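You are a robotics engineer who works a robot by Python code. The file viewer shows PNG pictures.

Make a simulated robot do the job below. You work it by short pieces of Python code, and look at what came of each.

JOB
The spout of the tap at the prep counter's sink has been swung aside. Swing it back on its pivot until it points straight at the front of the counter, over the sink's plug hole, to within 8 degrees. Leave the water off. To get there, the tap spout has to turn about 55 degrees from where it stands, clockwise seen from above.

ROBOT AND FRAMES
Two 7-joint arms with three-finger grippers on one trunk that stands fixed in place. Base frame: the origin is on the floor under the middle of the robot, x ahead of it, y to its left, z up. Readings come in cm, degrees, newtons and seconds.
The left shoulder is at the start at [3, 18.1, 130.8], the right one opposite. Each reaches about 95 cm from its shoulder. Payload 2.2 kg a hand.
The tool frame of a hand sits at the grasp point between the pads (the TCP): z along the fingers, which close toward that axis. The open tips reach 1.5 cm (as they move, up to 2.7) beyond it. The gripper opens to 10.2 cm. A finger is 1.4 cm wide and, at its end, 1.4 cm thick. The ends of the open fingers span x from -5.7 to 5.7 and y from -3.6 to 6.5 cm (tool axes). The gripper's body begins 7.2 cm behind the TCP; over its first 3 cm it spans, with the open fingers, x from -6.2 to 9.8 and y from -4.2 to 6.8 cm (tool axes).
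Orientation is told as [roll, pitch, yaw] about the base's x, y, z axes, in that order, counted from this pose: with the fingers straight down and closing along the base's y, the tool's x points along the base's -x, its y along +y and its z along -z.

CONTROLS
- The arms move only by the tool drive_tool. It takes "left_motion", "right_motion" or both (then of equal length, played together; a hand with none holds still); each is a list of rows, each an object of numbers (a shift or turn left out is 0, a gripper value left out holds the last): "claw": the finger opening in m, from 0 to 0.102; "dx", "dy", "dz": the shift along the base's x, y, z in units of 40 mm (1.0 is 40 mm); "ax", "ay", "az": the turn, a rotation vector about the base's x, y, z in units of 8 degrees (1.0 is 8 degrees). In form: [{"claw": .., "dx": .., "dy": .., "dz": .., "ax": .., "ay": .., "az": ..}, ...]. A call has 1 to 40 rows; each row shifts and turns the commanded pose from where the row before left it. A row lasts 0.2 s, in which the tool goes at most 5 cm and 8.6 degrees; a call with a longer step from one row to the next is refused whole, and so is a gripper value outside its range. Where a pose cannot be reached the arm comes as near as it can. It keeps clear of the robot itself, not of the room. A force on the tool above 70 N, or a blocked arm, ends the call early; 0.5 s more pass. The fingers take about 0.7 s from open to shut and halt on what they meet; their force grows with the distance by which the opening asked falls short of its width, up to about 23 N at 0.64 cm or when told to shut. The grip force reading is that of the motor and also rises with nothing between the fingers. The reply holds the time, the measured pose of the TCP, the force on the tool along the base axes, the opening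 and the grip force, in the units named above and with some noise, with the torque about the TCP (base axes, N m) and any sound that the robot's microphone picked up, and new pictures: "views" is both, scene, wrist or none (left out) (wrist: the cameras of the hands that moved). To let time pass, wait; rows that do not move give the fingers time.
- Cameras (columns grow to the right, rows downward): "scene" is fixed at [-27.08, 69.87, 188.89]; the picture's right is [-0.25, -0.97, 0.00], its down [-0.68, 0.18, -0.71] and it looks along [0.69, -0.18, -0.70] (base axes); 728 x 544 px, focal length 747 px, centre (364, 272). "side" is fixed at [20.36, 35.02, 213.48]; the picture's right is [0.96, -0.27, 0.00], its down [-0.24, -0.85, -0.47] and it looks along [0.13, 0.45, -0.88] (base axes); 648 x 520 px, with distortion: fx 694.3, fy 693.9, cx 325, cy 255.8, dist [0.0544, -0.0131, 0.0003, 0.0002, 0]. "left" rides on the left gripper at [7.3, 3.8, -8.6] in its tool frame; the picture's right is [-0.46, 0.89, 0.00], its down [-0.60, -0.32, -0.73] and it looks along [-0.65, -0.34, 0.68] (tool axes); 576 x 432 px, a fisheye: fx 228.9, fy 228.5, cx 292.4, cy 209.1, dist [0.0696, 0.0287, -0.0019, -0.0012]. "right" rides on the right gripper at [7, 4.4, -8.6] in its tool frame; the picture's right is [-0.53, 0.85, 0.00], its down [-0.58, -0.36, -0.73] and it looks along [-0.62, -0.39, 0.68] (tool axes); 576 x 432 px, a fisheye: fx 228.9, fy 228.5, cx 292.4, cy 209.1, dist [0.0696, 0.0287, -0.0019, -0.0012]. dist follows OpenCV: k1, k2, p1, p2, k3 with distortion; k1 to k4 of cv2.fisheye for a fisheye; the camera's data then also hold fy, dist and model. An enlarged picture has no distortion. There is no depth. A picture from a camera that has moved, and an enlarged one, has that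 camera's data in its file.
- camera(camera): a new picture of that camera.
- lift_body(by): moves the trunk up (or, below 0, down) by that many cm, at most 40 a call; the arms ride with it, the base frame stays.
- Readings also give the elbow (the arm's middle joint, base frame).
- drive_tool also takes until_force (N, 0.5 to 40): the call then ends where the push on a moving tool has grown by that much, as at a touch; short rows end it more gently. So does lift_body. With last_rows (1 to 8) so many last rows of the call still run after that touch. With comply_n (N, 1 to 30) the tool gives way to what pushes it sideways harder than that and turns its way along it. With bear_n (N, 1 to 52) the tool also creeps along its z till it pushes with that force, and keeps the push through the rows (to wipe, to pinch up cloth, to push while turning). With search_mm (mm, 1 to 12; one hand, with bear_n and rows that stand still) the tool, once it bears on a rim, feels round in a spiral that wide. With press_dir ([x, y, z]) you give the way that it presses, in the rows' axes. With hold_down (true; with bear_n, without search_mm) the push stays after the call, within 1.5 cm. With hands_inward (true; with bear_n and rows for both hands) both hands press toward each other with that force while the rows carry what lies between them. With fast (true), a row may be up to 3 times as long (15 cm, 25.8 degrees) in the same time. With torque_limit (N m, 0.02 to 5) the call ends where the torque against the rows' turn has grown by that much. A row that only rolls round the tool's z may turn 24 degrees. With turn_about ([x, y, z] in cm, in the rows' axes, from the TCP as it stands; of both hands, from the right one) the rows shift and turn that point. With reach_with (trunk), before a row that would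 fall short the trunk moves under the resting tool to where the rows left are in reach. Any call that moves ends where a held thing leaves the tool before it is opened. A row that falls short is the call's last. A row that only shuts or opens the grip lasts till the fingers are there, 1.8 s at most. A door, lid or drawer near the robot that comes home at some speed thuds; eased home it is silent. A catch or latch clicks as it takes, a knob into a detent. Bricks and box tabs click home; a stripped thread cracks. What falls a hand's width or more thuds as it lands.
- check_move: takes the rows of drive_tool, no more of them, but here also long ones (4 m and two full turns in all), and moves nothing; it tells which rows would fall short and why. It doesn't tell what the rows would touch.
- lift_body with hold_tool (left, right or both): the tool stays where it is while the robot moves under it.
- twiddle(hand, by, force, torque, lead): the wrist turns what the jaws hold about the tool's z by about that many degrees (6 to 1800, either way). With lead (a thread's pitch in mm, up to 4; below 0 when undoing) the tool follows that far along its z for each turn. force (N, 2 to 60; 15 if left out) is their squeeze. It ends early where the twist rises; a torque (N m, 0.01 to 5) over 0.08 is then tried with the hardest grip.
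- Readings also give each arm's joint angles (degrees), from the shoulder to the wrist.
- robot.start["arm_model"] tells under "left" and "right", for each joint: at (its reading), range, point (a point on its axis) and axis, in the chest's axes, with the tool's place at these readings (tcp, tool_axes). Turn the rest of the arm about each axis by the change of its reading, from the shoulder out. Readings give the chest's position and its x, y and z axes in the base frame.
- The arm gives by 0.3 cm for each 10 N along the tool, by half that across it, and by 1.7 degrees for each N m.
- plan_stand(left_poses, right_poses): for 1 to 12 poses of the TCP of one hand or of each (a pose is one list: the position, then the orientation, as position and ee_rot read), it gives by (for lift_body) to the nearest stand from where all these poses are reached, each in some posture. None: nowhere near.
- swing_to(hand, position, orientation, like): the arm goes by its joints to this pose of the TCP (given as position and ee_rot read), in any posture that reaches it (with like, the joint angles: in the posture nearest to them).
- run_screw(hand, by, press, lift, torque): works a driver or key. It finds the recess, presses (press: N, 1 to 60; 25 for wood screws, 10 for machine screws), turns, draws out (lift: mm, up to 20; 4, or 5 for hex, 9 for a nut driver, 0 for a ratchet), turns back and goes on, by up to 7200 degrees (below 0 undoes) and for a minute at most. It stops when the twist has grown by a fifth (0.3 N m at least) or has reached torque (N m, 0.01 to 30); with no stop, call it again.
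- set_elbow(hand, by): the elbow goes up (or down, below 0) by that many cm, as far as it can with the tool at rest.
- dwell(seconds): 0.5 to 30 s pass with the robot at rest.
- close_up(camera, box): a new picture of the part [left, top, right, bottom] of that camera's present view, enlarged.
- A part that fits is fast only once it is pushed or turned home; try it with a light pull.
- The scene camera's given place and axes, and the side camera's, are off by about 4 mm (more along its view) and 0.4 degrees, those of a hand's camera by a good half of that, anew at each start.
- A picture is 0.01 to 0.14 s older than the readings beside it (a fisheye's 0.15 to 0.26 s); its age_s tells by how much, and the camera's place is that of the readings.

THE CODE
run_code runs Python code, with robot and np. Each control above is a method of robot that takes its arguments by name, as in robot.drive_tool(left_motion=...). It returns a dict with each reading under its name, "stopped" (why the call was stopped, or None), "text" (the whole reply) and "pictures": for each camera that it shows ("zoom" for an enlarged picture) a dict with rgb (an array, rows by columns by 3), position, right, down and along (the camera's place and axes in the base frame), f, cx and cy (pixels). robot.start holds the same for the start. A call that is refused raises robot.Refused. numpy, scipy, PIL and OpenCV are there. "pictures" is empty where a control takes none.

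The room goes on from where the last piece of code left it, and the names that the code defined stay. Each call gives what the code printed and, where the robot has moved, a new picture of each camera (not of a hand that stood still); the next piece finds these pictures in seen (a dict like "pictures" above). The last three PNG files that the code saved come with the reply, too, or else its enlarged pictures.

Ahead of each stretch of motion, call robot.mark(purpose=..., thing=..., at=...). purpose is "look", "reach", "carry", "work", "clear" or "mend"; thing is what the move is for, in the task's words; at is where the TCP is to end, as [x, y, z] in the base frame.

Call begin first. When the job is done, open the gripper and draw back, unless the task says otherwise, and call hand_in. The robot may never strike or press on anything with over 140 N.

Request:
begin()

```text
The code runs in /workdir/runs/start0.
t: 0.0
left_position: [35.47, 54.64, 136.54]
left_ee_rot: [-0.1, -0.1, 0.0]
left_force: [-0.8, 0.1, -0.7]
left_ft_torque: [0.0, -0.02, 0.0]
left_finger_gap: 9.99
left_finger_force: 0.0
left_joint angles: [36.9, 2.3, 0.2, 89.9, -16.4, 75.6, -34.4]
left_elbow: [7.52, 34.07, 164.65]
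right_position: [48.68, 9.24, 130.09]
right_ee_rot: [-0.1, 0.1, 0.0]
right_force: [0.0, -0.7, -0.9]
right_ft_torque: [0.0, 0.0, 0.05]
right_finger_gap: 9.99
right_finger_force: 0.0
right_joint angles: [-36.2, 30.7, 11.9, 80.2, -17.1, 70.1, 43.8]
right_elbow: [23.26, -13.81, 161.58]
trunk travel left (down, up): [-39.2, 14.8]
chest position: [0.36, 0.27, 130.67]
chest axes: [[1.0, 0.0004, -0.0025], [-0.0004, 1.0, -0.0019], [0.0025, 0.0019, 1.0]]
at 0 s; pictures: scene, right, left, side
```

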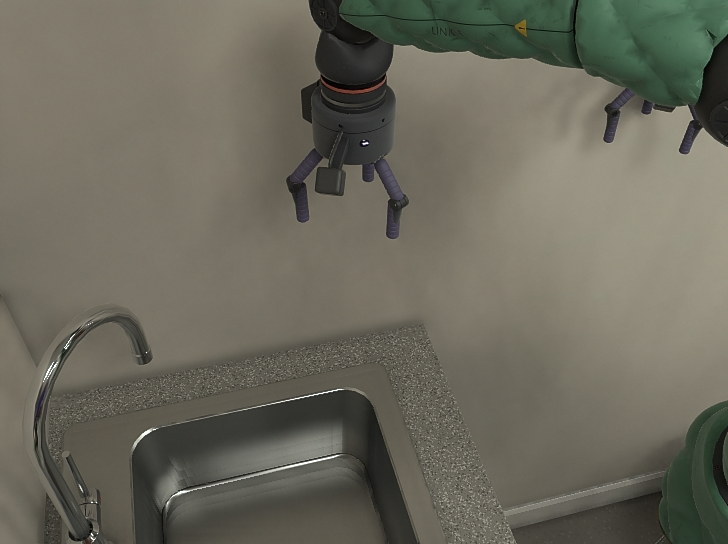

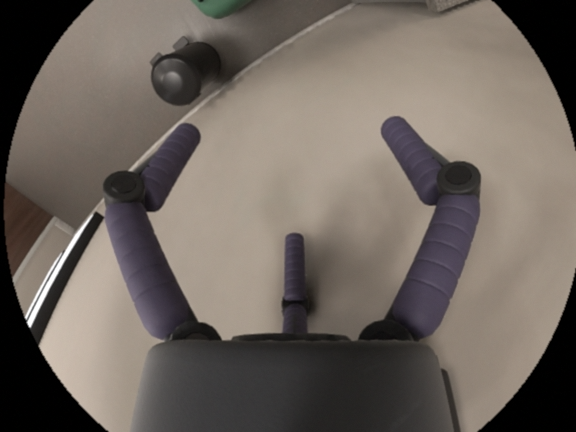

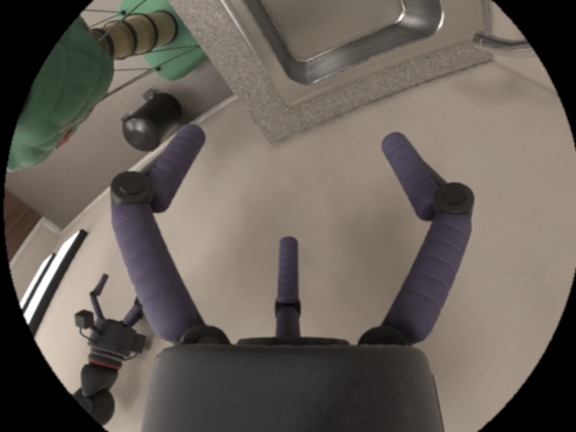

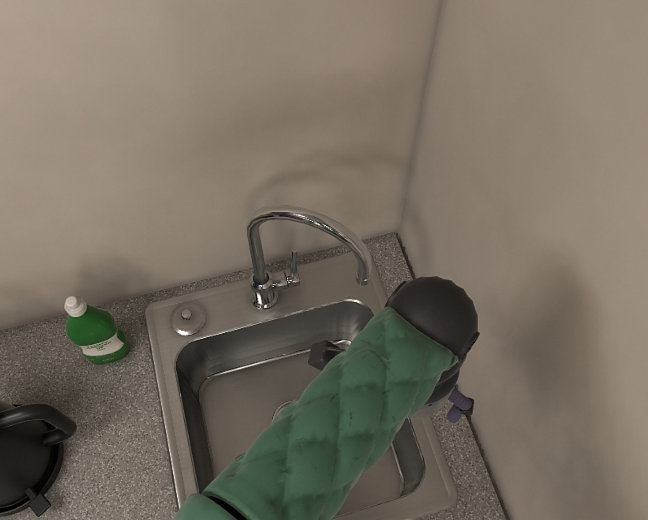

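```python
from PIL import Image
import cv2
S=robot.start
print(S.keys())
for k,p in S['pictures'].items():
    print(k,{a:b for a,b in p.items() if a!='rgb'})
print(S['arm_model'])
z1=robot.close_up(camera='scene',box=[0,290,240,544])
z2=robot.close_up(camera='side',box=[220,180,400,330])
for z in (z1,z2):
    print({a:b for a,b in z['pictures']['zoom'].items() if a!='rgb'}, z['pictures']['zoom']['rgb'].shape)
```

```text
dict_keys(['stopped', 'text', 't', 'left_position', 'left_ee_rot', 'left_force', 'left_ft_torque', 'left_finger_gap', 'left_finger_force', 'left_joint angles', 'left_elbow', 'right_position', 'right_ee_rot', 'right_force', 'right_ft_torque', 'right_finger_gap', 'right_finger_force', 'right_joint angles', 'right_elbow', 'trunk travel left (down, up)', 'chest position', 'chest axes', 'pictures', 'arm_model'])
scene {'position': array([-27.08,  69.87, 188.89]), 'right': array([-0.2524, -0.9676,  0.    ]), 'down': array([-0.6818,  0.1778, -0.7096]), 'along': array([ 0.6866, -0.1791, -0.7046]), 'f': 747.3, 'cx': 364.0, 'cy': 272.0, 'age_s': 0.042}
right {'position': array([ 41.69,  13.48, 138.6 ]), 'right': array([ 5.346e-01,  8.451e-01, -7.000e-04]), 'down': array([ 0.5769, -0.3643,  0.7312]), 'along': array([ 0.6176, -0.3913, -0.6822]), 'f': 228.9, 'cx': 292.4, 'cy': 209.1, 'fy': 228.5, 'dist': array([ 0.0696,  0.0287, -0.0019, -0.0012]), 'model': 'fisheye', 'age_s': 0.155}
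left {'position': array([ 28.22,  58.3 , 144.94]), 'right': array([ 0.4643,  0.8856, -0.0012]), 'down': array([ 0.6044, -0.3159,  0.7313]), 'along': array([ 0.6473, -0.3403, -0.6821]), 'f': 228.9, 'cx': 292.4, 'cy': 209.1, 'fy': 228.5, 'dist': array([ 0.0696,  0.0287, -0.0019, -0.0012]), 'model': 'fisheye', 'age_s': 0.246}
side {'position': array([ 20.36,  35.02, 213.48]), 'right': array([ 0.9615, -0.2748,  0.    ]), 'down': array([-0.2427, -0.8493, -0.4688]), 'along': array([ 0.1288,  0.4507, -0.8833]), 'f': 694.3, 'cx': 325.0, 'cy': 255.8, 'fy': 693.9, 'dist': array([ 0.0544, -0.0131,  0.0003,  0.0002,  0.    ]), 'model': 'radial', 'age_s': 0.043}
{'left': {'at': [36.85, 2.33, 0.23, 89.9, -16.43, 75.65, -34.43], 'range': [[-129.0, 129.0], [-84.0, 118.0], [-26.0, 95.0], [2.0, 147.0], [-164.0, 164.0], [-115.0, 115.0], [-172.0, 172.0]], 'point': [[2.72, 12.16, -15.57], [2.68, 17.88, 0.17], [3.25, 24.69, 17.6], [6.91, 33.62, 34.08], [15.88, 41.08, 34.94], [34.69, 53.97, 29.23], [34.72, 53.99, 22.23]], 'axis': [[-0.0023, 0.3411, 0.94], [-0.5991, 0.7522, -0.2744], [-0.5991, 0.7522, -0.2744], [-0.5991, 0.7522, -0.2744], [-0.8001, -0.5486, 0.2429], [-0.5656, 0.8247, -0.0001], [-0.0043, -0.0028, 1.0]], 'slides': [False, False, False, False, False, False, False], 'tcp': [34.78, 54.03, 6.38], 'tool_axes': [[-1.0, -0.0002, -0.0043], [-0.0002, 1.0, 0.0028], [0.0043, 0.0028, -1.0]]}, 'right': {'at': [-36.17, 30.74, 11.93, 80.18, -17.13, 70.05, 43.84], 'range': [[-129.0, 129.0], [-84.0, 118.0], [-26.0, 95.0], [2.0, 147.0], [-164.0, 164.0], [-115.0, 115.0], [-172.0, 172.0]], 'point': [[2.72, -12.6, -15.62], [2.68, -18.37, 0.11], [10.36, -18.62, 17.18], [22.83, -13.9, 30.86], [31.99, -6.64, 30.56], [47.95, 8.69, 22.64], [47.98, 8.71, 15.64]], 'axis': [[0.0023, 0.3447, -0.9387], [-0.5908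, 0.7578, 0.2768], [-0.5908, 0.7578, 0.2768], [-0.5908, 0.7578, 0.2768], [0.6791, 0.6523, -0.3367], [-0.6929, 0.721, -0.0006], [0.0038, 0.0029, -1.0]], 'slides': [False, False, False, False, False, False, False], 'tcp': [48.04, 8.75, -0.21], 'tool_axes': [[-1.0, -0.0004, -0.0038], [-0.0004, 1.0, 0.0029], [0.0038, 0.0029, -1.0]]}}
{'position': array([-27.08,  69.87, 188.89]), 'right': array([-0.2524, -0.9676,  0.    ]), 'down': array([-0.6818,  0.1778, -0.7096]), 'along': array([ 0.6866, -0.1791, -0.7046]), 'f': 1600.5, 'cx': 779.6, 'cy': -38.6, 'age_s': 0.042} (544, 728, 3)
{'position': array([ 20.36,  35.02, 213.48]), 'right': array([ 0.9615, -0.2748,  0.    ]), 'down': array([-0.2427, -0.8493, -0.4688]), 'along': array([ 0.1288,  0.4507, -0.8833]), 'f': 2405.7, 'cx': 375.8, 'cy': 262.4, 'age_s': 0.043} (520, 648, 3)
at 0 s; pictures: 002_zoom.png, 003_zoom.png
```

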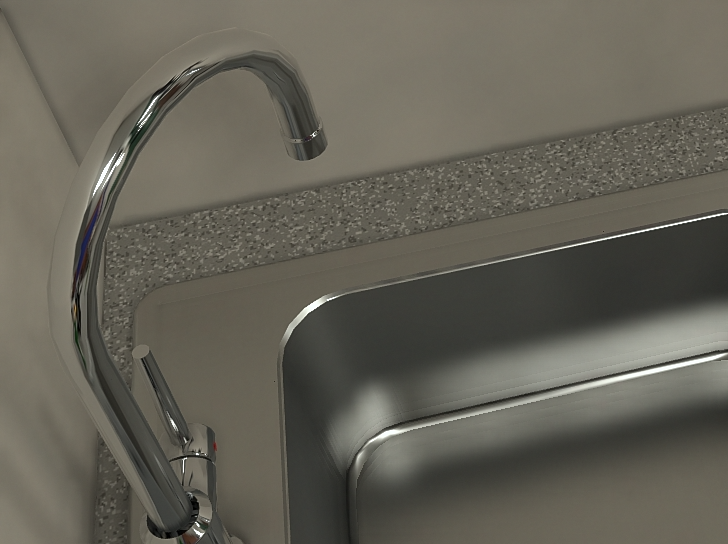

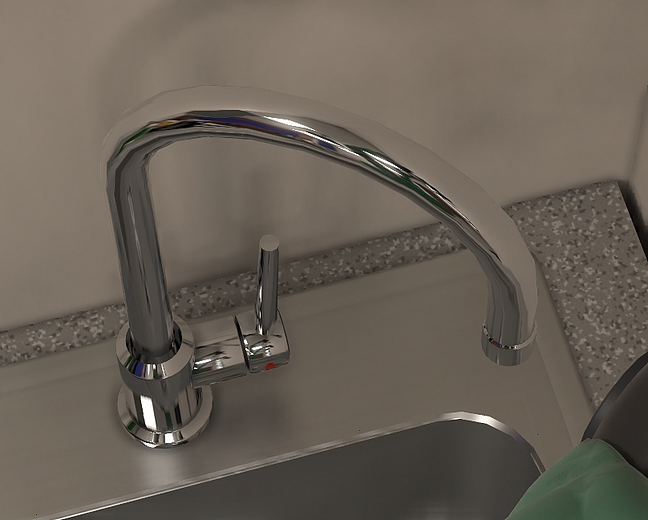

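```python
Z1=z1['pictures']['zoom'];Z2=z2['pictures']['zoom']
def ray(p,uv):
    u,v=uv
    m=p.get('model')
    K=np.array([[p['f'],0,p['cx']],[0,p.get('fy',p['f']),p['cy']],[0,0,1.]])
    pt=np.array([[[u,v]]],float)
    if m=='fisheye': x,y=cv2.fisheye.undistortPoints(pt,K,np.array(p['dist']))[0,0]
    elif m=='radial': x,y=cv2.undistortPoints(pt,K,np.array(p['dist']))[0,0]
    else: x,y=(u-p['cx'])/p['f'],(v-p['cy'])/p['f']
    d=x*np.array(p['right'])+y*np.array(p['down'])+np.array(p['along'])
    return np.array(p['position']),d/np.linalg.norm(d)
def proj(p,P):
    P=np.atleast_2d(np.array(P,float))-np.array(p['position'])
    C=np.stack([P@p['right'],P@p['down'],P@p['along']],1)
    m=p.get('model')
    K=np.array([[p['f'],0,p['cx']],[0,p.get('fy',p['f']),p['cy']],[0,0,1.]])
    if m=='fisheye':
        r=np.hypot(C[:,0],C[:,1]);th=np.arctan2(r,C[:,2]);k=p['dist']
        td=th*(1+k[0]*th**2+k[1]*th**4+k[2]*th**6+k[3]*th**8)
        return np.stack([p['cx']+p['f']*td*C[:,0]/r,p['cy']+p['fy']*td*C[:,1]/r],1)
    d=np.array(p['dist']) if m=='radial' else np.zeros(5)
    return cv2.projectPoints(C,np.zeros(3),np.zeros(3),K,d)[0][:,0]
def tri(*obs):
    A=np.zeros((3,3));b=np.zeros(3);R=[]
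    for p,uv in obs:
        o,d=ray(p,uv);M=np.eye(3)-np.outer(d,d);A+=M;b+=M@o;R.append((o,M))
    X=np.linalg.solve(A,b)
    return X.round(2),[round(float(np.linalg.norm(M@(X-o))),2) for o,M in R]
def onz(p,uv,z):
    o,d=ray(p,uv);return (o+d*(z-o[2])/d[2]).round(2)
print('nozzle',tri((Z1,(307,147)),(Z2,(507,346))))
print('lever top',tri((Z1,(141,351)),(Z2,(269,242))))
print('riser base',tri((Z1,(172,513)),(Z2,(154,341))))
print('red dot',tri((Z1,(215,446)),(Z2,(271,366))))
sc=S['pictures']['scene'];sd=S['pictures']['side'];lf=S['pictures']['left']
print('counter front corner',tri((sc,(423,323)),(lf,(273,142))))
print('nozzle',tri((Z1,(307,147)),(Z2,(507,346)),(lf,(477,39))))
for z in (88,90,92):
    print(z,'corner',onz(Z2,(617,181),z),'back edge',onz(sd,(0,331),z),'front',onz(sc,(423,323),z),onz(sc,(514,540),z),'side',onz(sc,(55,397),z))
a=robot.close_up(camera='side',box=[130,220,500,520])
b=robot.close_up(camera='scene',box=[270,0,450,250])
```

```text
nozzle (array([ 40.36,  82.03, 110.62]), [0.55, 0.55])
lever top (array([ 31.34,  93.05, 105.93]), [0.5, 0.5])
riser base (array([24.72, 93.07, 98.42]), [0.62, 0.62])
red dot (array([30.59, 91.38, 95.17]), [0.55, 0.55])
counter front corner (array([54.18, 38.31, 90.04]), [0.37, 0.37])
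nozzle (array([ 40.6 ,  82.08, 110.53]), [0.48, 0.67, 0.33])
88 corner [ 54.12 100.39  88.  ] back edge [-25.64 100.47  88.  ] front [56.01 37.26 88.  ] [14.1  37.31 88.  ] side [ 55.87 100.6   88.  ]
90 corner [53.59 99.35 90.  ] back edge [-24.9   99.43  90.  ] front [54.36 37.91 90.  ] [13.28 37.95 90.  ] side [54.23 99.99 90.  ]
92 corner [53.05 98.3  92.  ] back edge [-24.17  98.39  92.  ] front [52.71 38.56 92.  ] [12.46 38.6  92.  ] side [52.58 99.38 92.  ]
at 0 s; pictures: 004_zoom.png, 005_zoom.png
```

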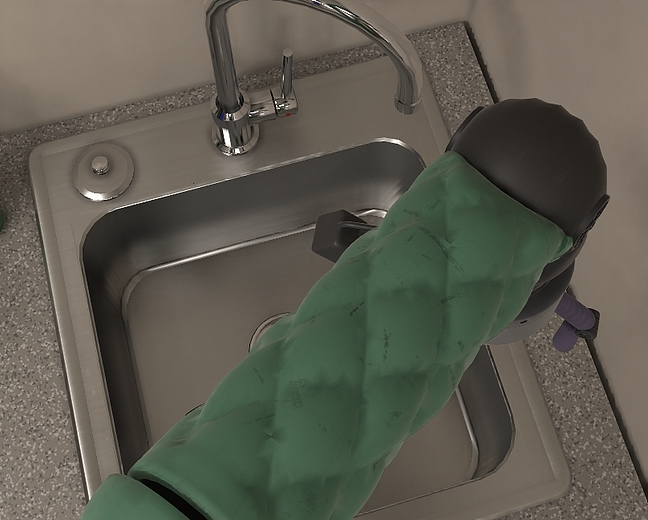

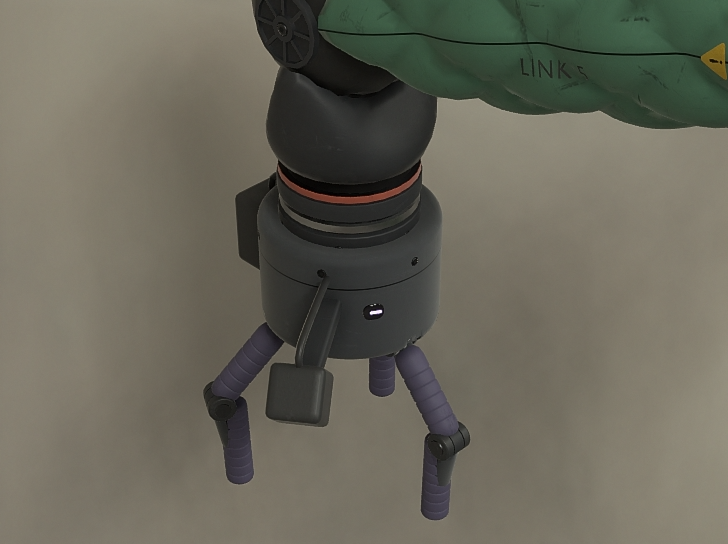

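```python
from scipy.optimize import least_squares
from scipy.spatial.transform import Rotation as Rot
def spout(px,py,th,R,zc,zn=110.6,zb=98.4,n=200):
    er=np.array([np.cos(np.radians(th)),np.sin(np.radians(th)),0]);ez=np.array([0,0,1.]);P=np.array([px,py,0.])
    a=np.linspace(np.pi,0,n)
    pts=[P+ez*z for z in np.linspace(zb,zc,100)]+[P+er*R*(1+np.cos(t))+ez*(zc+R*np.sin(t)) for t in a]+[P+er*2*R+ez*z for z in np.linspace(zc,zn,30)]
    return np.array(pts)
# intersect centre-line pixels with the spout's plane, for each camera
P0=np.array([24.72,93.07,0]);th0=-35.2
er=np.array([np.cos(np.radians(th0)),np.sin(np.radians(th0)),0]);et=np.array([-er[1],er[0],0])
c1=[(172,513),(130,440),(90,360),(75,290),(82,220),(108,150),(150,95),(200,57),(240,48),(275,65),(295,105),(307,147)]
c2=[(154,341),(140,260),(128,180),(140,135),(180,114),(230,110),(300,124),(370,152),(440,195),(490,240),(510,285),(507,346)]
for p,c in((Z1,c1),(Z2,c2)):
    out=[]
    for uv in c:
        o,d=ray(p,uv);X=o+d*((P0-o)@et)/(d@et);out.append((round((X-P0)@er,1),round(X[2],1)))
    print(np.array(out).tolist())
def overlay(p,pts,name,extra=None):
    im=np.ascontiguousarray(p['rgb']).copy()
    for u,v in proj(p,pts[::4]): 
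        if abs(u)<5000 and abs(v)<5000: cv2.circle(im,(int(round(u)),int(round(v))),1,(255,0,0),-1)
    if extra is not None:
        for u,v in proj(p,extra): cv2.circle(im,(int(round(u)),int(round(v))),3,(0,255,0),1)
    Image.fromarray(im).save(name)
M=spout(24.72,93.07,-35.2,9.57,114.5)
overlay(Z1,M,'o1.png');overlay(Z2,M,'o2.png')
```

```text
[[-0.4, 99.7], [-0.4, 108.3], [-0.2, 116.1], [1.0, 120.9], [3.0, 124.1], [6.0, 126.1], [9.6, 126.4], [13.4, 125.3], [16.2, 123.1], [18.2, 119.6], [18.7, 115.4], [18.6, 111.6]]
[[-0.2, 96.9], [-0.2, 106.2], [-0.0, 114.4], [1.0, 119.1], [3.2, 122.1], [5.7, 123.8], [9.0, 124.4], [12.2, 123.8], [15.4, 121.9], [17.8, 119.3], [19.0, 115.6], [19.1, 109.4]]
at 0 s; pictures: o1.png, o2.png
```

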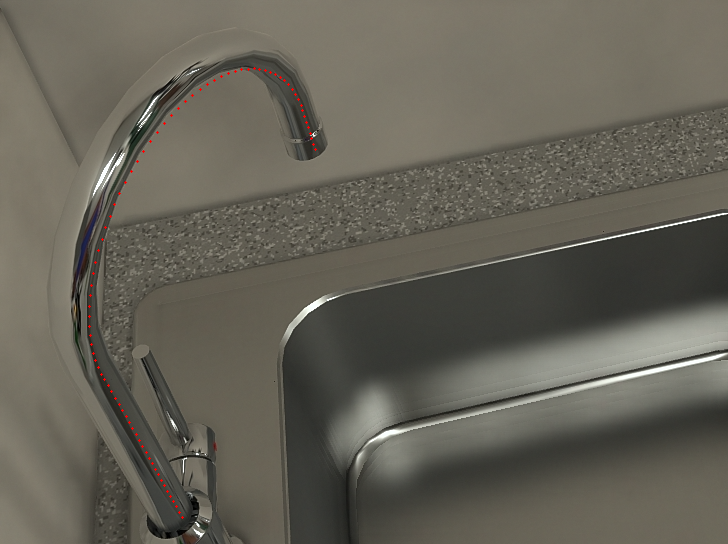

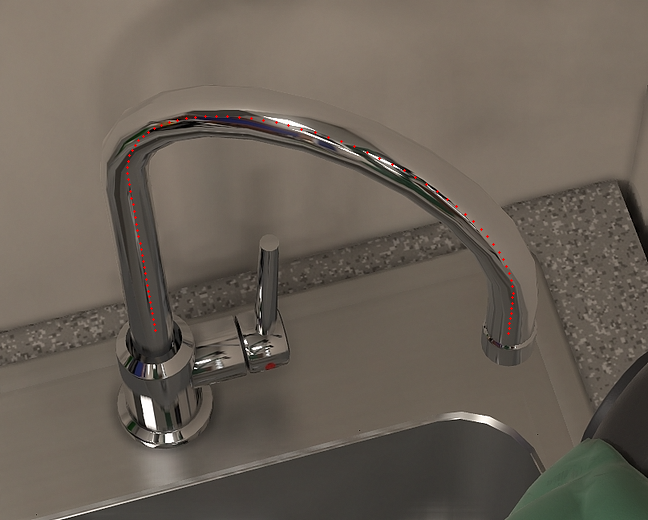

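```python
R0=np.diag([-1.,1,-1])
def Rof(rot): return Rot.from_euler('xyz',rot,degrees=True).as_matrix()@R0
def eul(R): return Rot.from_matrix(R@R0.T).as_euler('xyz',degrees=True)
ez=np.array([0,0,1.])
def grasp(px,py,th,R,zc,phi=30,psi=30):
    er=np.array([np.cos(np.radians(th)),np.sin(np.radians(th)),0]);et=np.cross(ez,er)
    f,s=np.radians(phi),np.radians(psi)
    t=np.cos(f)*er-np.sin(f)*ez;n=np.sin(f)*er+np.cos(f)*ez
    z=-np.cos(s)*n+np.sin(s)*et;x=-t;y=np.cross(z,x)
    G=np.array([px,py,zc])+R*er+R*n
    return G,np.stack([x,y,z],1)
def rows_from(poses,claws=None):
    rows=[]
    for i in range(1,len(poses)):
        d=(poses[i][0]-poses[i-1][0])/4.0
        a=Rot.from_matrix(poses[i][1]@poses[i-1][1].T).as_rotvec(degrees=True)/8
        r=dict(dx=float(d[0]),dy=float(d[1]),dz=float(d[2]),ax=float(a[0]),ay=float(a[1]),az=float(a[2]))
        if claws is not None and claws[i-1] is not None: r['claw']=float(claws[i-1])
        rows.append(r)
    return rows
def ease(n): 
    s=np.linspace(0,1,n+1);return 0.5-0.5*np.cos(np.pi*s)
def line(p0,Ra,p1,Rb,n):
    rv=Rot.from_matrix(Rb@Ra.T).as_rotvec()
    return [(p0+(p1-p0)*s,Rot.from_rotvec(rv*s).as_matrix()@Ra) for s in ease(n)]
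def arc(p,R,piv,deg,n):
    out=[]
    for s in ease(n):
        Q=Rot.from_euler('z',deg*s,degrees=True).as_matrix();out.append((piv+Q@(p-piv),Q@R))
    return out
G,RG=grasp(24.6,93.15,-35.2,9.5,115.8)
print(G,eul(RG),RG.round(2))
pre=G-8*RG[:,2]-0.6*RG[:,1]
p_now=np.array(S['left_position']);R_now=Rof(S['left_ee_rot'])
print(pre,np.linalg.norm(pre-p_now),Rot.from_matrix(RG@R_now.T).magnitude()*57.3)
Gt=G-0.6*RG[:,1]
path=line(p_now,R_now,pre,RG,13)+line(pre,RG,Gt,RG,4)[1:]+arc(Gt,RG,np.array([24.6,93.15,0]),-55,14)[1:]
pe,Re=path[-1]
path+=line(pe,Re,pe-12*Re[:,2],Re,5)[1:]
for p,R in path[::3]: print(p.round(1),'wrist',(p-23*R[:,2]).round(1),'cam',(p+R@np.array([7.3,3.8,-8.6])).round(1))
print(robot.check_move(left_motion=rows_from(path))['text'])
```

```text
[ 36.2443148   84.93583949 124.02724134] [ 30.   30.  -35.2] [[-0.71  0.7  -0.07]
 [ 0.5   0.56  0.66]
 [ 0.5   0.43 -0.75]]
[ 36.34716375  79.33230369 129.76743371] 25.619268757919027 59.39599309925286
[ 35.5  54.6 136.5] wrist [ 35.4  54.7 159.5] cam [ 28.2  58.5 145.1]
[ 35.6  57.7 135.7] wrist [ 36.4  55.8 158.6] cam [ 29.   61.5 144.9]
[ 35.9  65.5 133.6] wrist [ 38.1  58.6 155.4] cam [ 31.1  68.5 144.1]
[ 36.2  74.  131.2] wrist [ 38.5  61.8 150.6] cam [ 33.3  75.4 142.7]
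[ 36.3  79.  129.9] wrist [ 37.9  64.  147.3] cam [ 34.3  79.2 141.6]
[ 36.1  82.  126.8] wrist [ 37.6  66.8 144. ] cam [ 34.2  82.1 138.5]
[ 35.7  84.5 123.8] wrist [ 37.   69.3 141. ] cam [ 33.8  84.6 135.5]
[ 34.1  82.7 123.8] wrist [ 32.9  67.6 141. ] cam [ 32.2  83.2 135.5]
[ 30.6  80.4 123.8] wrist [ 25.   66.3 141. ] cam [ 29.   81.4 135.5]
[ 26.6  79.2 123.8] wrist [ 17.   67.3 141. ] cam [ 25.3  80.6 135.5]
[ 24.2  79.  123.8] wrist [ 12.8  69.  141. ] cam [ 23.2  80.7 135.5]
[ 22.   77.3 126.9] wrist [ 10.4  67.3 144.1] cam [ 20.9  78.9 138.6]
[ 18.   73.9 132.8] wrist [  6.5  64.  150. ] cam [ 17.   75.5 144.5]
left hand would fall short: row 28, 29, 30, 33, 36 (row 28: joint 3, 7 at its end (1 is at the shoulder); short by 1.0 cm and 4.0 degrees; another posture of the arm reaches the last pose; with reach_with the robot looks for a place from which the rows are in reach)
at 0 s; pictures: scene, side
```

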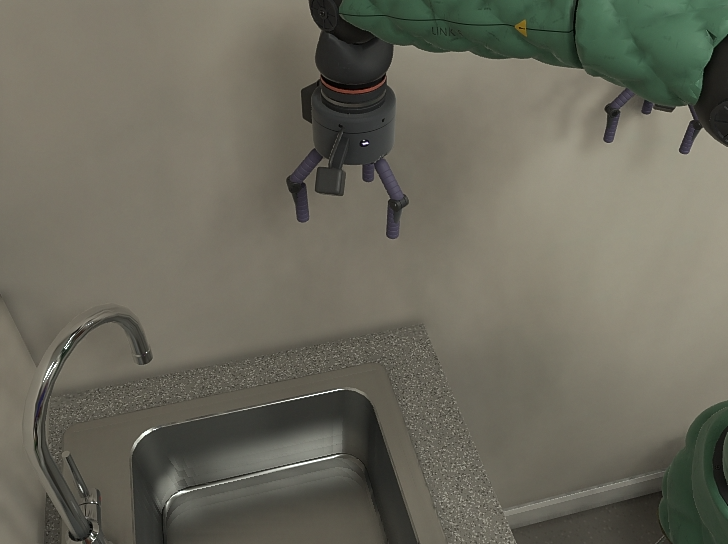

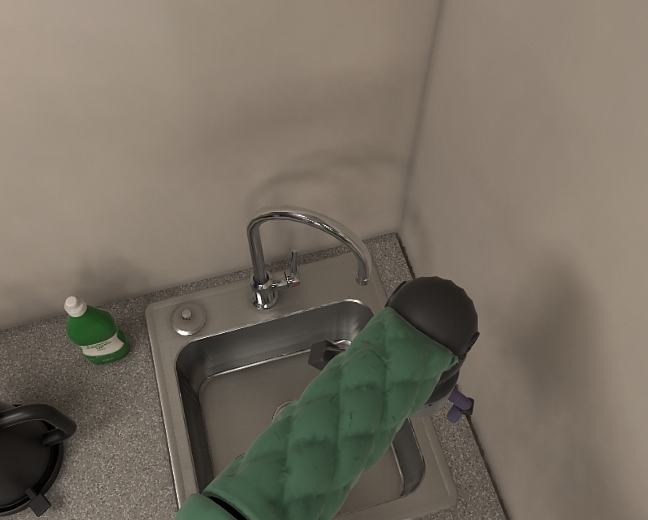

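```python
piv=np.array([24.6,93.15,0])
def test(phi,psi,flip=False,deg=-62):
    G,RG=grasp(24.6,93.15,-35.2,9.5,115.8,phi,psi)
    if flip: RG=RG@np.diag([-1.,-1,1])
    Gt=G-0.6*RG[:,1];pre=Gt-8*RG[:,2]
    path=line(p_now,R_now,pre,RG,13)+line(pre,RG,Gt,RG,4)[1:]+arc(Gt,RG,piv,deg,14)[1:]
    pe,Re=path[-1]
    path+=line(pe,Re,pe-10*Re[:,2],Re,5)[1:]
    r=robot.check_move(left_motion=rows_from(path))
    print(phi,psi,flip,round(Rot.from_matrix(RG@R_now.T).magnitude()*57.3),(Gt-23*RG[:,2]).round(0),r['text'][:170])
    return r
for phi,psi in [(30,20),(30,10),(20,20),(20,30),(15,15),(10,25),(20,10)]:
    r=test(phi,psi)
r=test(30,30,True)
print(r.keys())
```

```text
30 20 False 54 [ 40.  72. 143.] left hand would fall short: row 28, 29, 30 (row 28: joint 7 at its end (1 is at the shoulder); short by 1.1 cm and 5.0 degrees; another posture of the arm reaches the las
30 10 False 49 [ 43.  75. 144.] every row is in reach
20 20 False 48 [ 36.  75. 145.] left hand would fall short: row 29, 30, 34 (row 29: joint 4, 7 at its end (1 is at the shoulder); short by 1.0 cm and 4.0 degrees; another posture of the arm reaches the 
20 30 False 54 [ 34.  72. 143.] left hand would fall short: row 27, 28, 29, 30, 33 (row 27: joint 4, 7 at its end (1 is at the shoulder); short by 0.7 cm and 3.0 degrees; another posture of the arm reac
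15 15 False 43 [ 35.  78. 146.] left hand would fall short: row 29 (row 29: joint 7 at its end (1 is at the shoulder); short by 0.7 cm and 3.0 degrees; the last pose is in reach with the trunk moved by 
10 25 False 46 [ 31.  76. 145.] left hand would fall short: row 28, 29, 30, 35 (row 28: joint 4, 7 at its end (1 is at the shoulder); short by 0.4 cm and 2.0 degrees; another posture of the arm reaches 
20 10 False 43 [ 39.  78. 146.] left hand would fall short: row 31 (row 31: joint 7 at its end (1 is at the shoulder); short by 0.3 cm and 1.0 degrees; the last pose is in reach with the trunk moved by 
30 30 True 140 [ 38.  70. 142.] every row is in reach
dict_keys(['stopped', 'text', 'every row is in reach', 'pictures'])
at 0 s; pictures: scene, side
```

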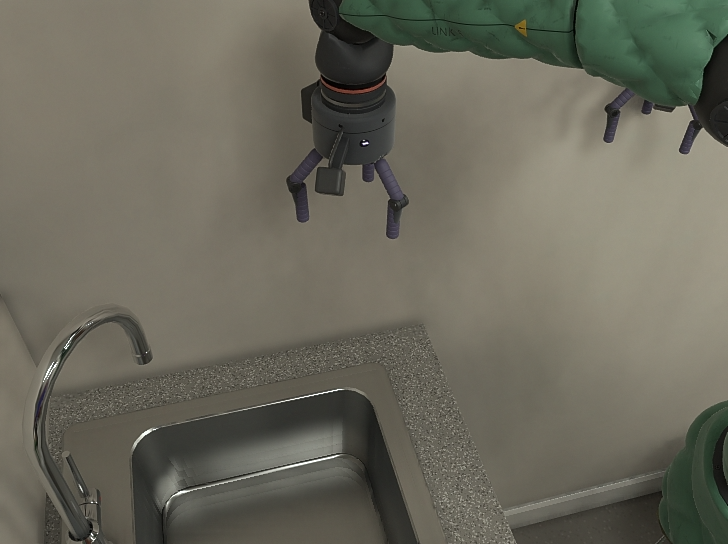

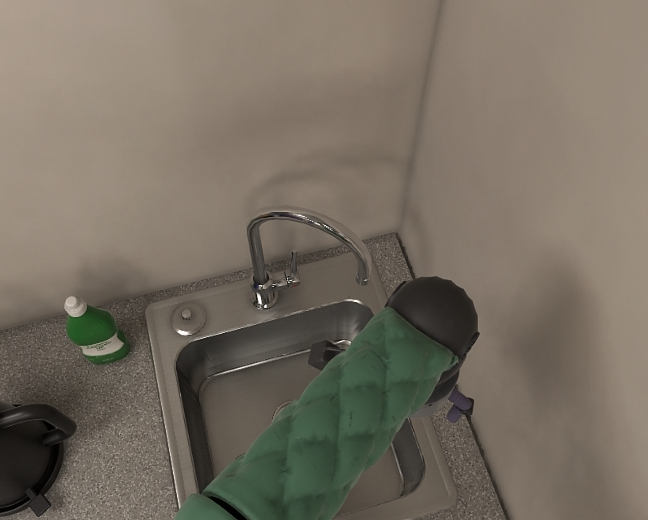

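```python
G,RG=grasp(24.6,93.15,-35.2,9.5,115.8,30,10)
Gt=G-0.6*RG[:,1]
pre=Gt+np.array([0.8,-2.2,6.5])
path=line(p_now,R_now,pre,RG,14)
M=spout(24.6,93.15,-35.2,9.5,115.8)
def tips(p,R,gap,ext=2.0):
    r=gap/2+0.7
    return np.array([p+R@np.array([r*np.cos(a),r*np.sin(a),ext]) for a in np.radians([90,210,330])])
cl=min(np.linalg.norm(M[:,None]-tips(p,R,8)[None],axis=2).min() for p,R in path)
wx=max((p-23*R[:,2])[0] for p,R in path)
print('clearance',cl-1.75,'wrist max x',wx,Gt,pre)
assert cl>3.5 and wx<45
robot.mark(purpose='reach',thing='tap spout',at=[float(v) for v in Gt.round(1)])
r=robot.drive_tool(left_motion=rows_from(path,[0.08]*14))
print(r['text'])
```

```text
clearance 4.076131892352375 wrist max x 43.61332564629178 [ 35.86114108  84.48303004 123.9370111 ] [ 36.66114108  82.28303004 130.4370111 ]
t: 4.2
left_position: [36.35, 82.17, 130.64]
left_ee_rot: [9.9, 30.1, -35.1]
left_force: [0.2, -0.6, -0.7]
left_ft_torque: [0.0, 0.02, 0.0]
left_finger_gap: 7.81
left_finger_force: 0.1
left_joint angles: [47.7, 40.6, -6.1, 45.8, -44.8, 78.8, -81.4]
left_elbow: [20.46, 45.59, 150.13]
right_position: [48.66, 9.19, 130.14]
right_ee_rot: [-0.1, 0.1, 0.0]
right_force: [-0.6, 0.4, 0.3]
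right_ft_torque: [-0.01, 0.02, 0.01]
right_finger_gap: 9.99
right_finger_force: 0.1
right_joint angles: [-36.1, 30.6, 11.9, 80.3, -17.1, 70.1, 43.8]
right_elbow: [23.14, -13.68, 161.14]
left joints allow a turn about the tool's z of: [90.0, -250.0]
trunk travel left (down, up): [-39.2, 14.8]
chest position: [0.39, 0.28, 130.5]
chest axes: [[1.0, 0.0, -0.0028], [0.0, 1.0, -0.0025], [0.0028, 0.0025, 1.0]]
at 4 s; pictures: scene, left, side
```

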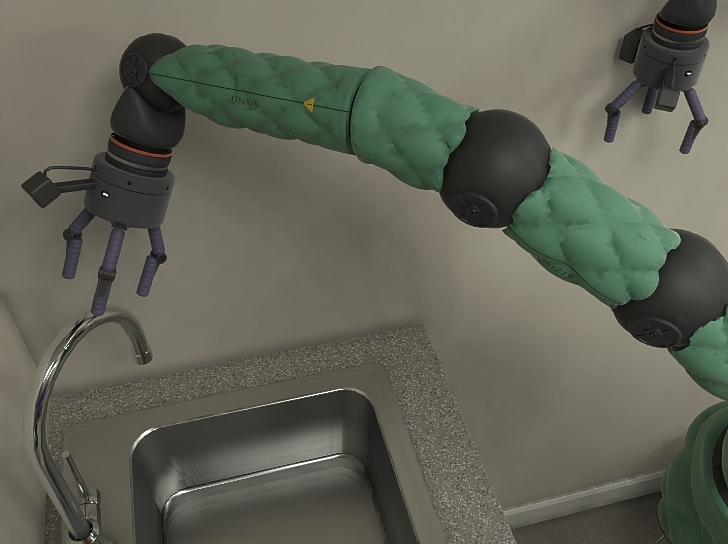

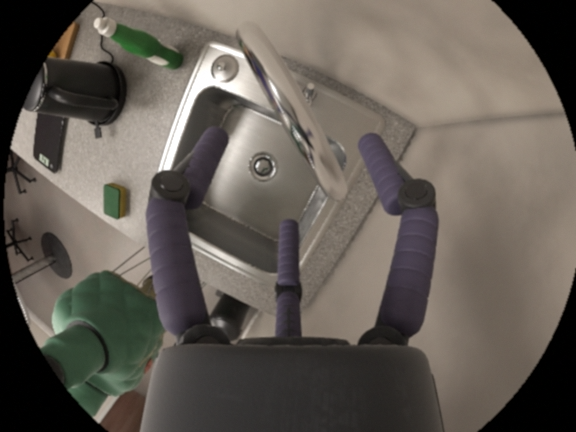

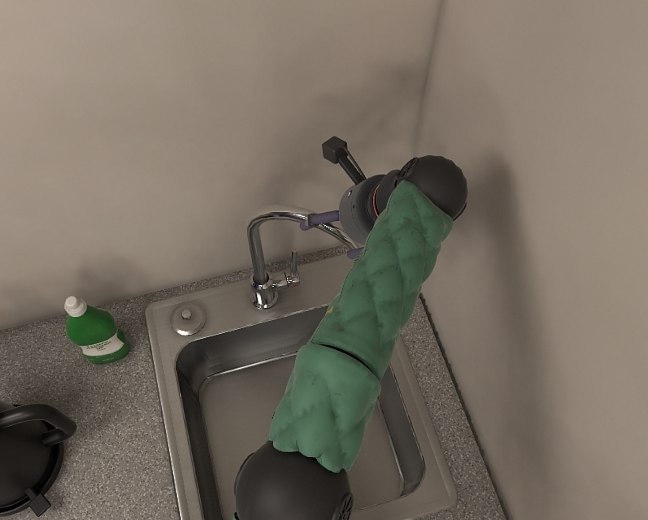

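```python
L1=seen['left'];SC1=seen['scene'];SD1=seen['side'];r1=r
z3=robot.close_up(camera='left',box=[190,10,410,220])['pictures']['zoom']
print({a:b for a,b in z3.items() if a!='rgb'})
overlay(z3,M,'o3.png',extra=[G,[31.34,93.05,105.93],[54,99.6,90]])
z4=robot.close_up(camera='scene',box=[20,200,220,380])['pictures']['zoom']
p1=np.array(r['left_position']);R1=Rof(r['left_ee_rot'])
overlay(z4,M,'o4.png',extra=tips(p1,R1,7.81,1.5))
z5=robot.close_up(camera='side',box=[230,170,400,320])['pictures']['zoom']
overlay(z5,M,'o5.png',extra=tips(p1,R1,7.81,1.5))
```

```text
{'position': array([ 36.29,  84.95, 142.07]), 'right': array([ 0.8936,  0.4374, -0.1011]), 'down': array([ 0.4477, -0.8515,  0.273 ]), 'along': array([ 0.0333, -0.2892, -0.9567]), 'f': 450.8, 'cx': 265.0, 'cy': 539.8, 'age_s': 0.235}
at 4 s; pictures: o3.png, o4.png, o5.png
```

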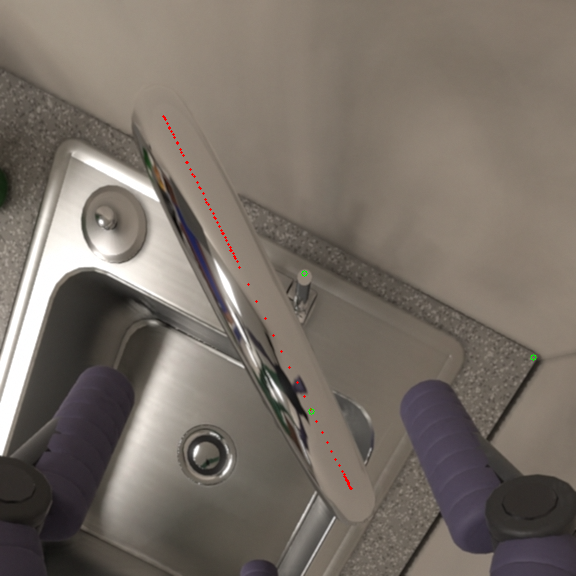

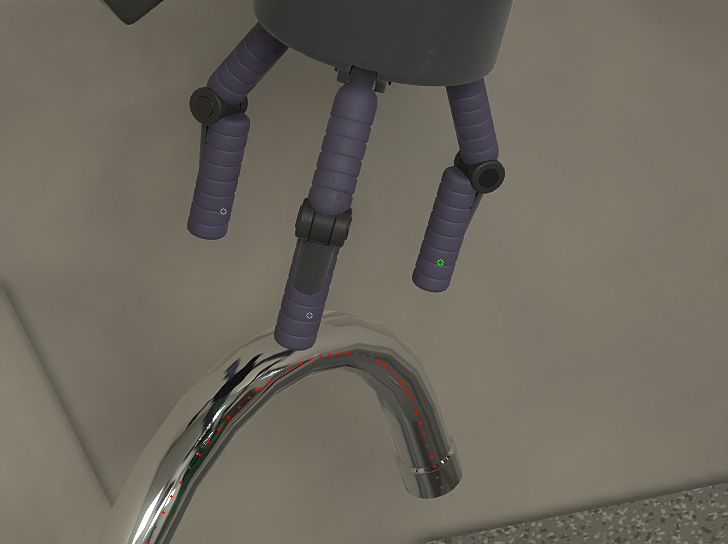

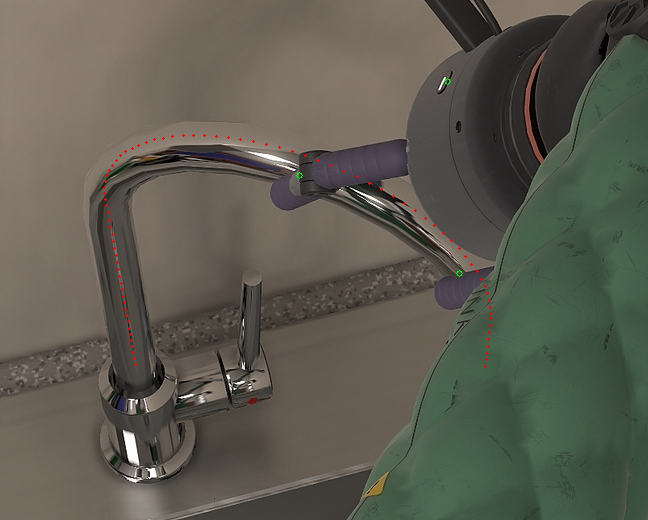

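```python
print('plug hole',tri((z3,(207,455)),(a['pictures']['zoom'],(281,343))))
G,RG=grasp(24.6,93.15,-35.4,9.5,116.3,30,10)
Gt=G-0.6*RG[:,1]
print(Gt,Gt-p1)
rows=rows_from(line(p1,R1,Gt,RG,6))
robot.mark(purpose='reach',thing='tap spout',at=[float(v) for v in Gt.round(1)])
r=robot.drive_tool(left_motion=rows)
print({k:r[k] for k in ('stopped','left_position','left_ee_rot','left_force','left_ft_torque')})
if r['stopped'] is None and np.linalg.norm(r['left_force'])<4 and np.linalg.norm(np.array(r['left_position'])-Gt)<0.6:
    r=robot.drive_tool(left_motion=[{'claw':0.02}])
print(r['text'])
```

```text
plug hole (array([24.37, 72.45, 73.79]), [0.58, 0.58])
[ 35.8308191   84.44377413 124.4370111 ] [-0.5191809   2.27377413 -6.2029889 ]
{'stopped': None, 'left_position': [36.04, 84.42, 124.41], 'left_ee_rot': [10.1, 29.8, -35.4], 'left_force': [0.2, 0.1, 0.4], 'left_ft_torque': [-0.01, 0.01, -0.04]}
t: 7.2
left_position: [35.99, 84.44, 124.4]
left_ee_rot: [10.0, 29.9, -35.1]
left_force: [0.1, -0.8, 0.3]
left_mean force: [-0.19, -0.1, 0.06]
left_ft_torque: [0.02, -0.02, 0.13]
left_finger_gap: 3.21
left_finger_force: 22.7
left_joint angles: [50.7, 44.3, -4.2, 44.9, -44.4, 73.1, -80.2]
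left_elbow: [20.77, 47.32, 147.45]
right_position: [48.66, 9.2, 130.14]
right_ee_rot: [-0.1, 0.1, 0.0]
right_force: [-0.6, -0.1, 1.2]
right_mean force: [-0.05, 0.21, 0.08]
right_ft_torque: [-0.02, 0.02, 0.01]
right_finger_gap: 9.99
right_finger_force: 0.1
right_joint angles: [-36.1, 30.6, 11.9, 80.3, -17.1, 70.1, 43.8]
right_elbow: [23.14, -13.68, 161.14]
left joints allow a turn about the tool's z of: [90.0, -250.0]
trunk travel left (down, up): [-39.2, 14.8]
chest position: [0.39, 0.3, 130.5]
chest axes: [[1.0, 0.0, -0.0028], [0.0, 1.0, -0.0026], [0.0028, 0.0026, 1.0]]
at 7 s; pictures: scene, left, side
```

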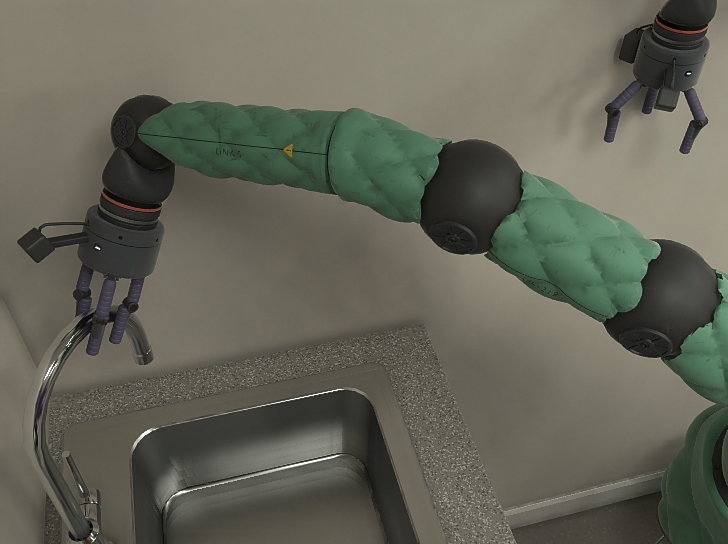

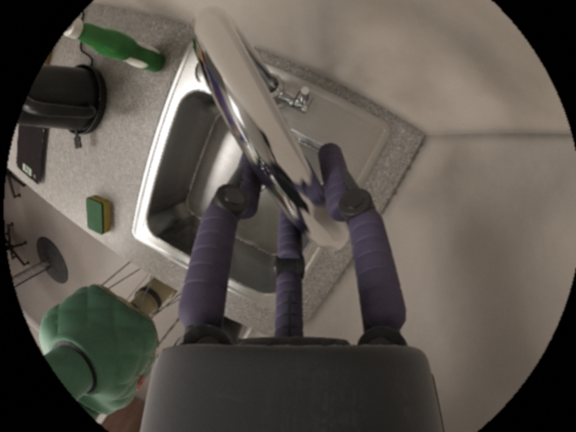

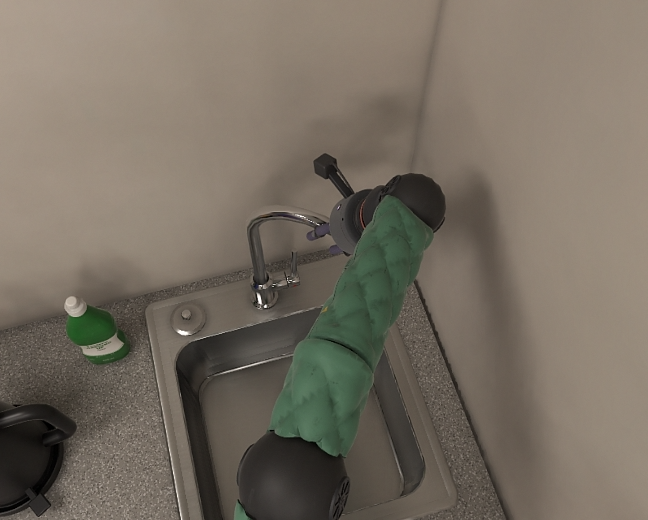

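```python
L2=seen['left']
p2=np.array(r['left_position']);R2=Rof(r['left_ee_rot'])
path=arc(p2,R2,piv,-55,16)
rows=rows_from(path)
c=robot.check_move(left_motion=rows);print(c['text'])
if c.get('every row is in reach') is not None or 'every row' in c['text']:
    robot.mark(purpose='work',thing='tap spout',at=[float(v) for v in path[-1][0].round(1)])
    r=robot.drive_tool(left_motion=rows,until_force=25)
    print(path[-1][0]);print(r['text'])
```

```text
every row is in reach
[ 23.9982213   78.82400745 124.4       ]
t: 13.8
left_position: [24.04, 78.94, 124.44]
left_ee_rot: [10.1, 30.3, -90.8]
left_force: [2.8, 10.7, 0.4]
left_ft_torque: [0.0, -0.08, -0.15]
left_finger_gap: 3.21
left_finger_force: 23.0
left_joint angles: [68.2, 8.3, 4.2, 94.4, -16.3, 22.8, -151.8]
left_elbow: [7.13, 39.58, 161.31]
right_position: [48.69, 9.41, 129.93]
right_ee_rot: [-0.1, 0.1, 0.0]
right_force: [1.1, 1.0, 0.2]
right_ft_torque: [-0.02, 0.0, -0.03]
right_finger_gap: 9.99
right_finger_force: 0.1
right_joint angles: [-36.0, 30.6, 12.0, 80.3, -17.1, 70.0, 43.6]
right_elbow: [23.14, -13.68, 161.14]
left joints allow a turn about the tool's z of: [20.0, -320.0]
trunk travel left (down, up): [-39.2, 14.8]
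chest position: [0.38, 0.49, 130.65]
chest axes: [[1.0, -0.0001, -0.0025], [0.0, 1.0, -0.004], [0.0025, 0.004, 1.0]]
at 14 s; pictures: scene, left, side
```

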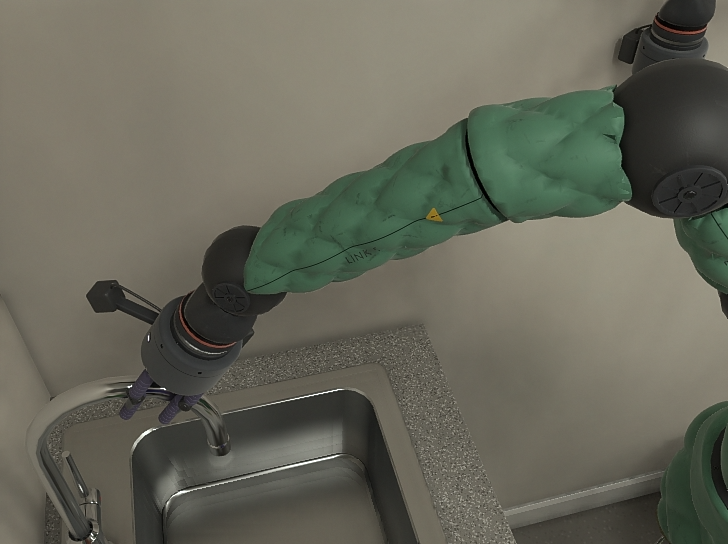

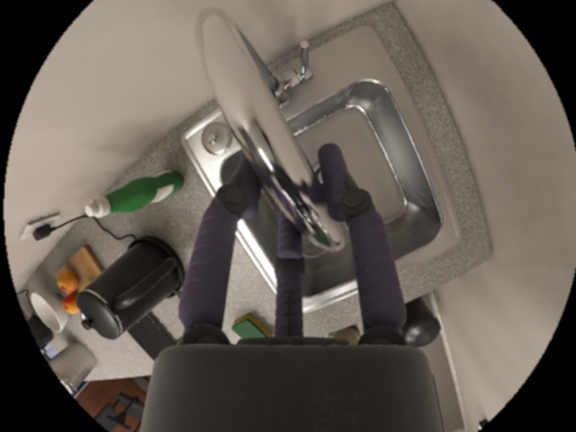

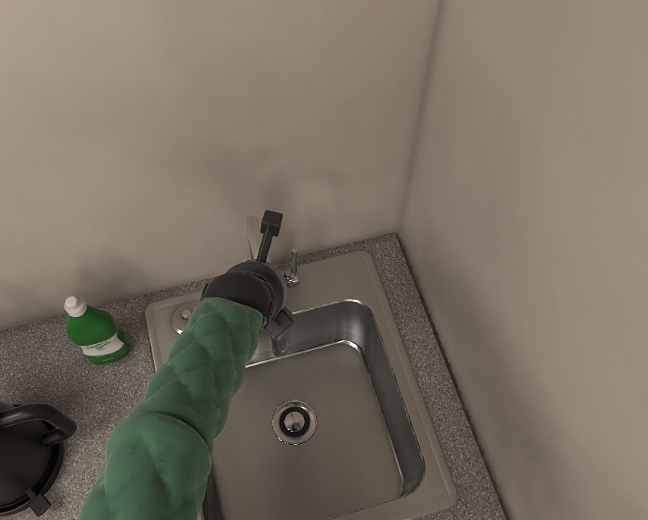

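```python
z6=robot.close_up(camera='scene',box=[0,340,280,544])['pictures']['zoom']
z7=robot.close_up(camera='side',box=[190,280,390,460])['pictures']['zoom']
M2=spout(24.6,93.15,-90,9.5,116.3)
ex=[piv+np.array([19.1*np.cos(t),19.1*np.sin(t),110.6]) for t in np.radians([-98,-90,-82])]
overlay(z6,M2,'o6.png',extra=ex);overlay(z7,M2,'o7.png',extra=ex)
N,res=tri((seen['scene'],(220,449)),(seen['side'],(279,349)))
print(N,res,np.degrees(np.arctan2(N[1]-93.07,N[0]-24.72)))
```

```text
[ 24.08  73.96 110.69] [0.4, 0.4] -91.91813703088799
at 14 s; pictures: o6.png, o7.png
```

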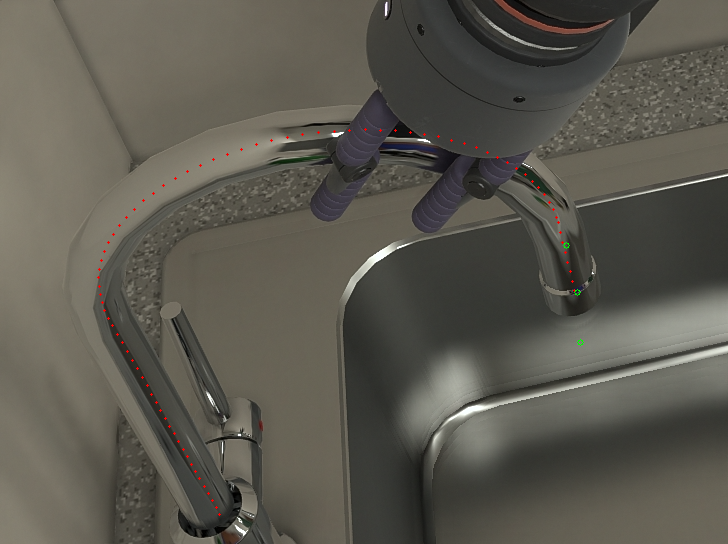

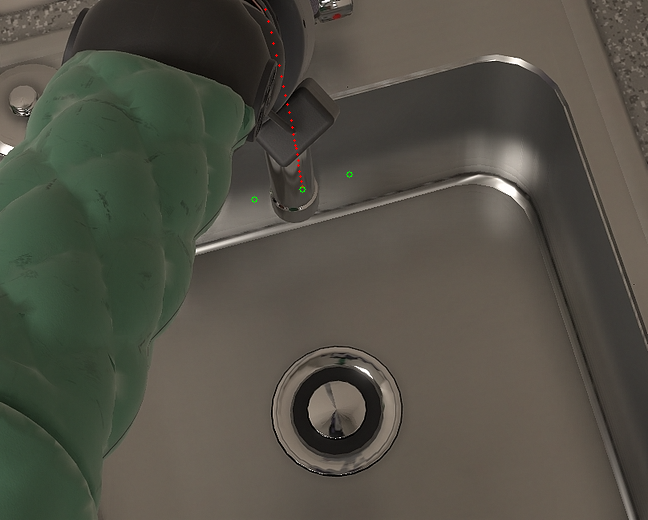

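```python
p3=np.array(r['left_position']);R3=Rof(r['left_ee_rot'])
c1_=p3-11*R3[:,2]; end=np.array([25.,66.,137.])
path=[]
for s in ease(10):
    p=(1-s)**2*p3+2*s*(1-s)*c1_+s*s*end
    path.append((p,Rot.from_euler('z',20*s*s,degrees=True).as_matrix()@R3))
M3=spout(24.6,93.3,-91,9.5,116.3)
cl=[round(np.linalg.norm(M3[:,None]-tips(p,R,8,2.2)[None],axis=2).min()-1.75,1) for p,R in path]
print(cl)
rows=rows_from(path)
c=robot.check_move(left_motion=rows);print(c['text'])
if 'every row' in c['text'] and min(cl)>0.6:
    robot.mark(purpose='clear',thing='tap spout',at=[float(v) for v in end])
    r=robot.drive_tool(left_motion=[{'claw':0.085}])
    print({k:r[k] for k in ('stopped','left_position','left_force','left_finger_gap')})
    if r['left_finger_gap']>7.5:
        r=robot.drive_tool(left_motion=rows)
        print(r['text'])
```

```text
[np.float64(0.9), np.float64(0.8), np.float64(0.8), np.float64(2.0), np.float64(4.0), np.float64(6.4), np.float64(8.8), np.float64(10.8), np.float64(12.4), np.float64(13.4), np.float64(13.8)]
every row is in reach
{'stopped': None, 'left_position': [24.03, 78.98, 124.43], 'left_force': [0.0, 0.0, -0.5], 'left_finger_gap': 8.33}
t: 18.2
left_position: [25.0, 65.9, 136.87]
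left_ee_rot: [10.2, 30.1, -70.5]
left_force: [-0.8, -0.3, -0.4]
left_ft_torque: [0.02, -0.01, 0.02]
left_finger_gap: 8.33
left_finger_force: 0.0
left_joint angles: [48.6, -11.2, 4.1, 104.9, -44.1, 48.0, -101.6]
left_elbow: [1.66, 29.36, 166.55]
right_position: [48.65, 9.31, 129.99]
right_ee_rot: [-0.1, 0.1, 0.0]
right_force: [-0.1, -0.5, -0.2]
right_ft_torque: [0.02, 0.0, 0.0]
right_finger_gap: 9.99
right_finger_force: 0.1
right_joint angles: [-36.2, 30.9, 11.9, 80.0, -17.1, 70.2, 43.8]
right_elbow: [23.39, -13.44, 161.57]
left joints allow a turn about the tool's z of: [70.0, -270.0]
trunk travel left (down, up): [-39.2, 14.8]
chest position: [0.34, 0.32, 130.63]
chest axes: [[1.0, 0.0, -0.0021], [0.0, 1.0, -0.0018], [0.0021, 0.0018, 1.0]]
at 18 s; pictures: scene, left, side
```

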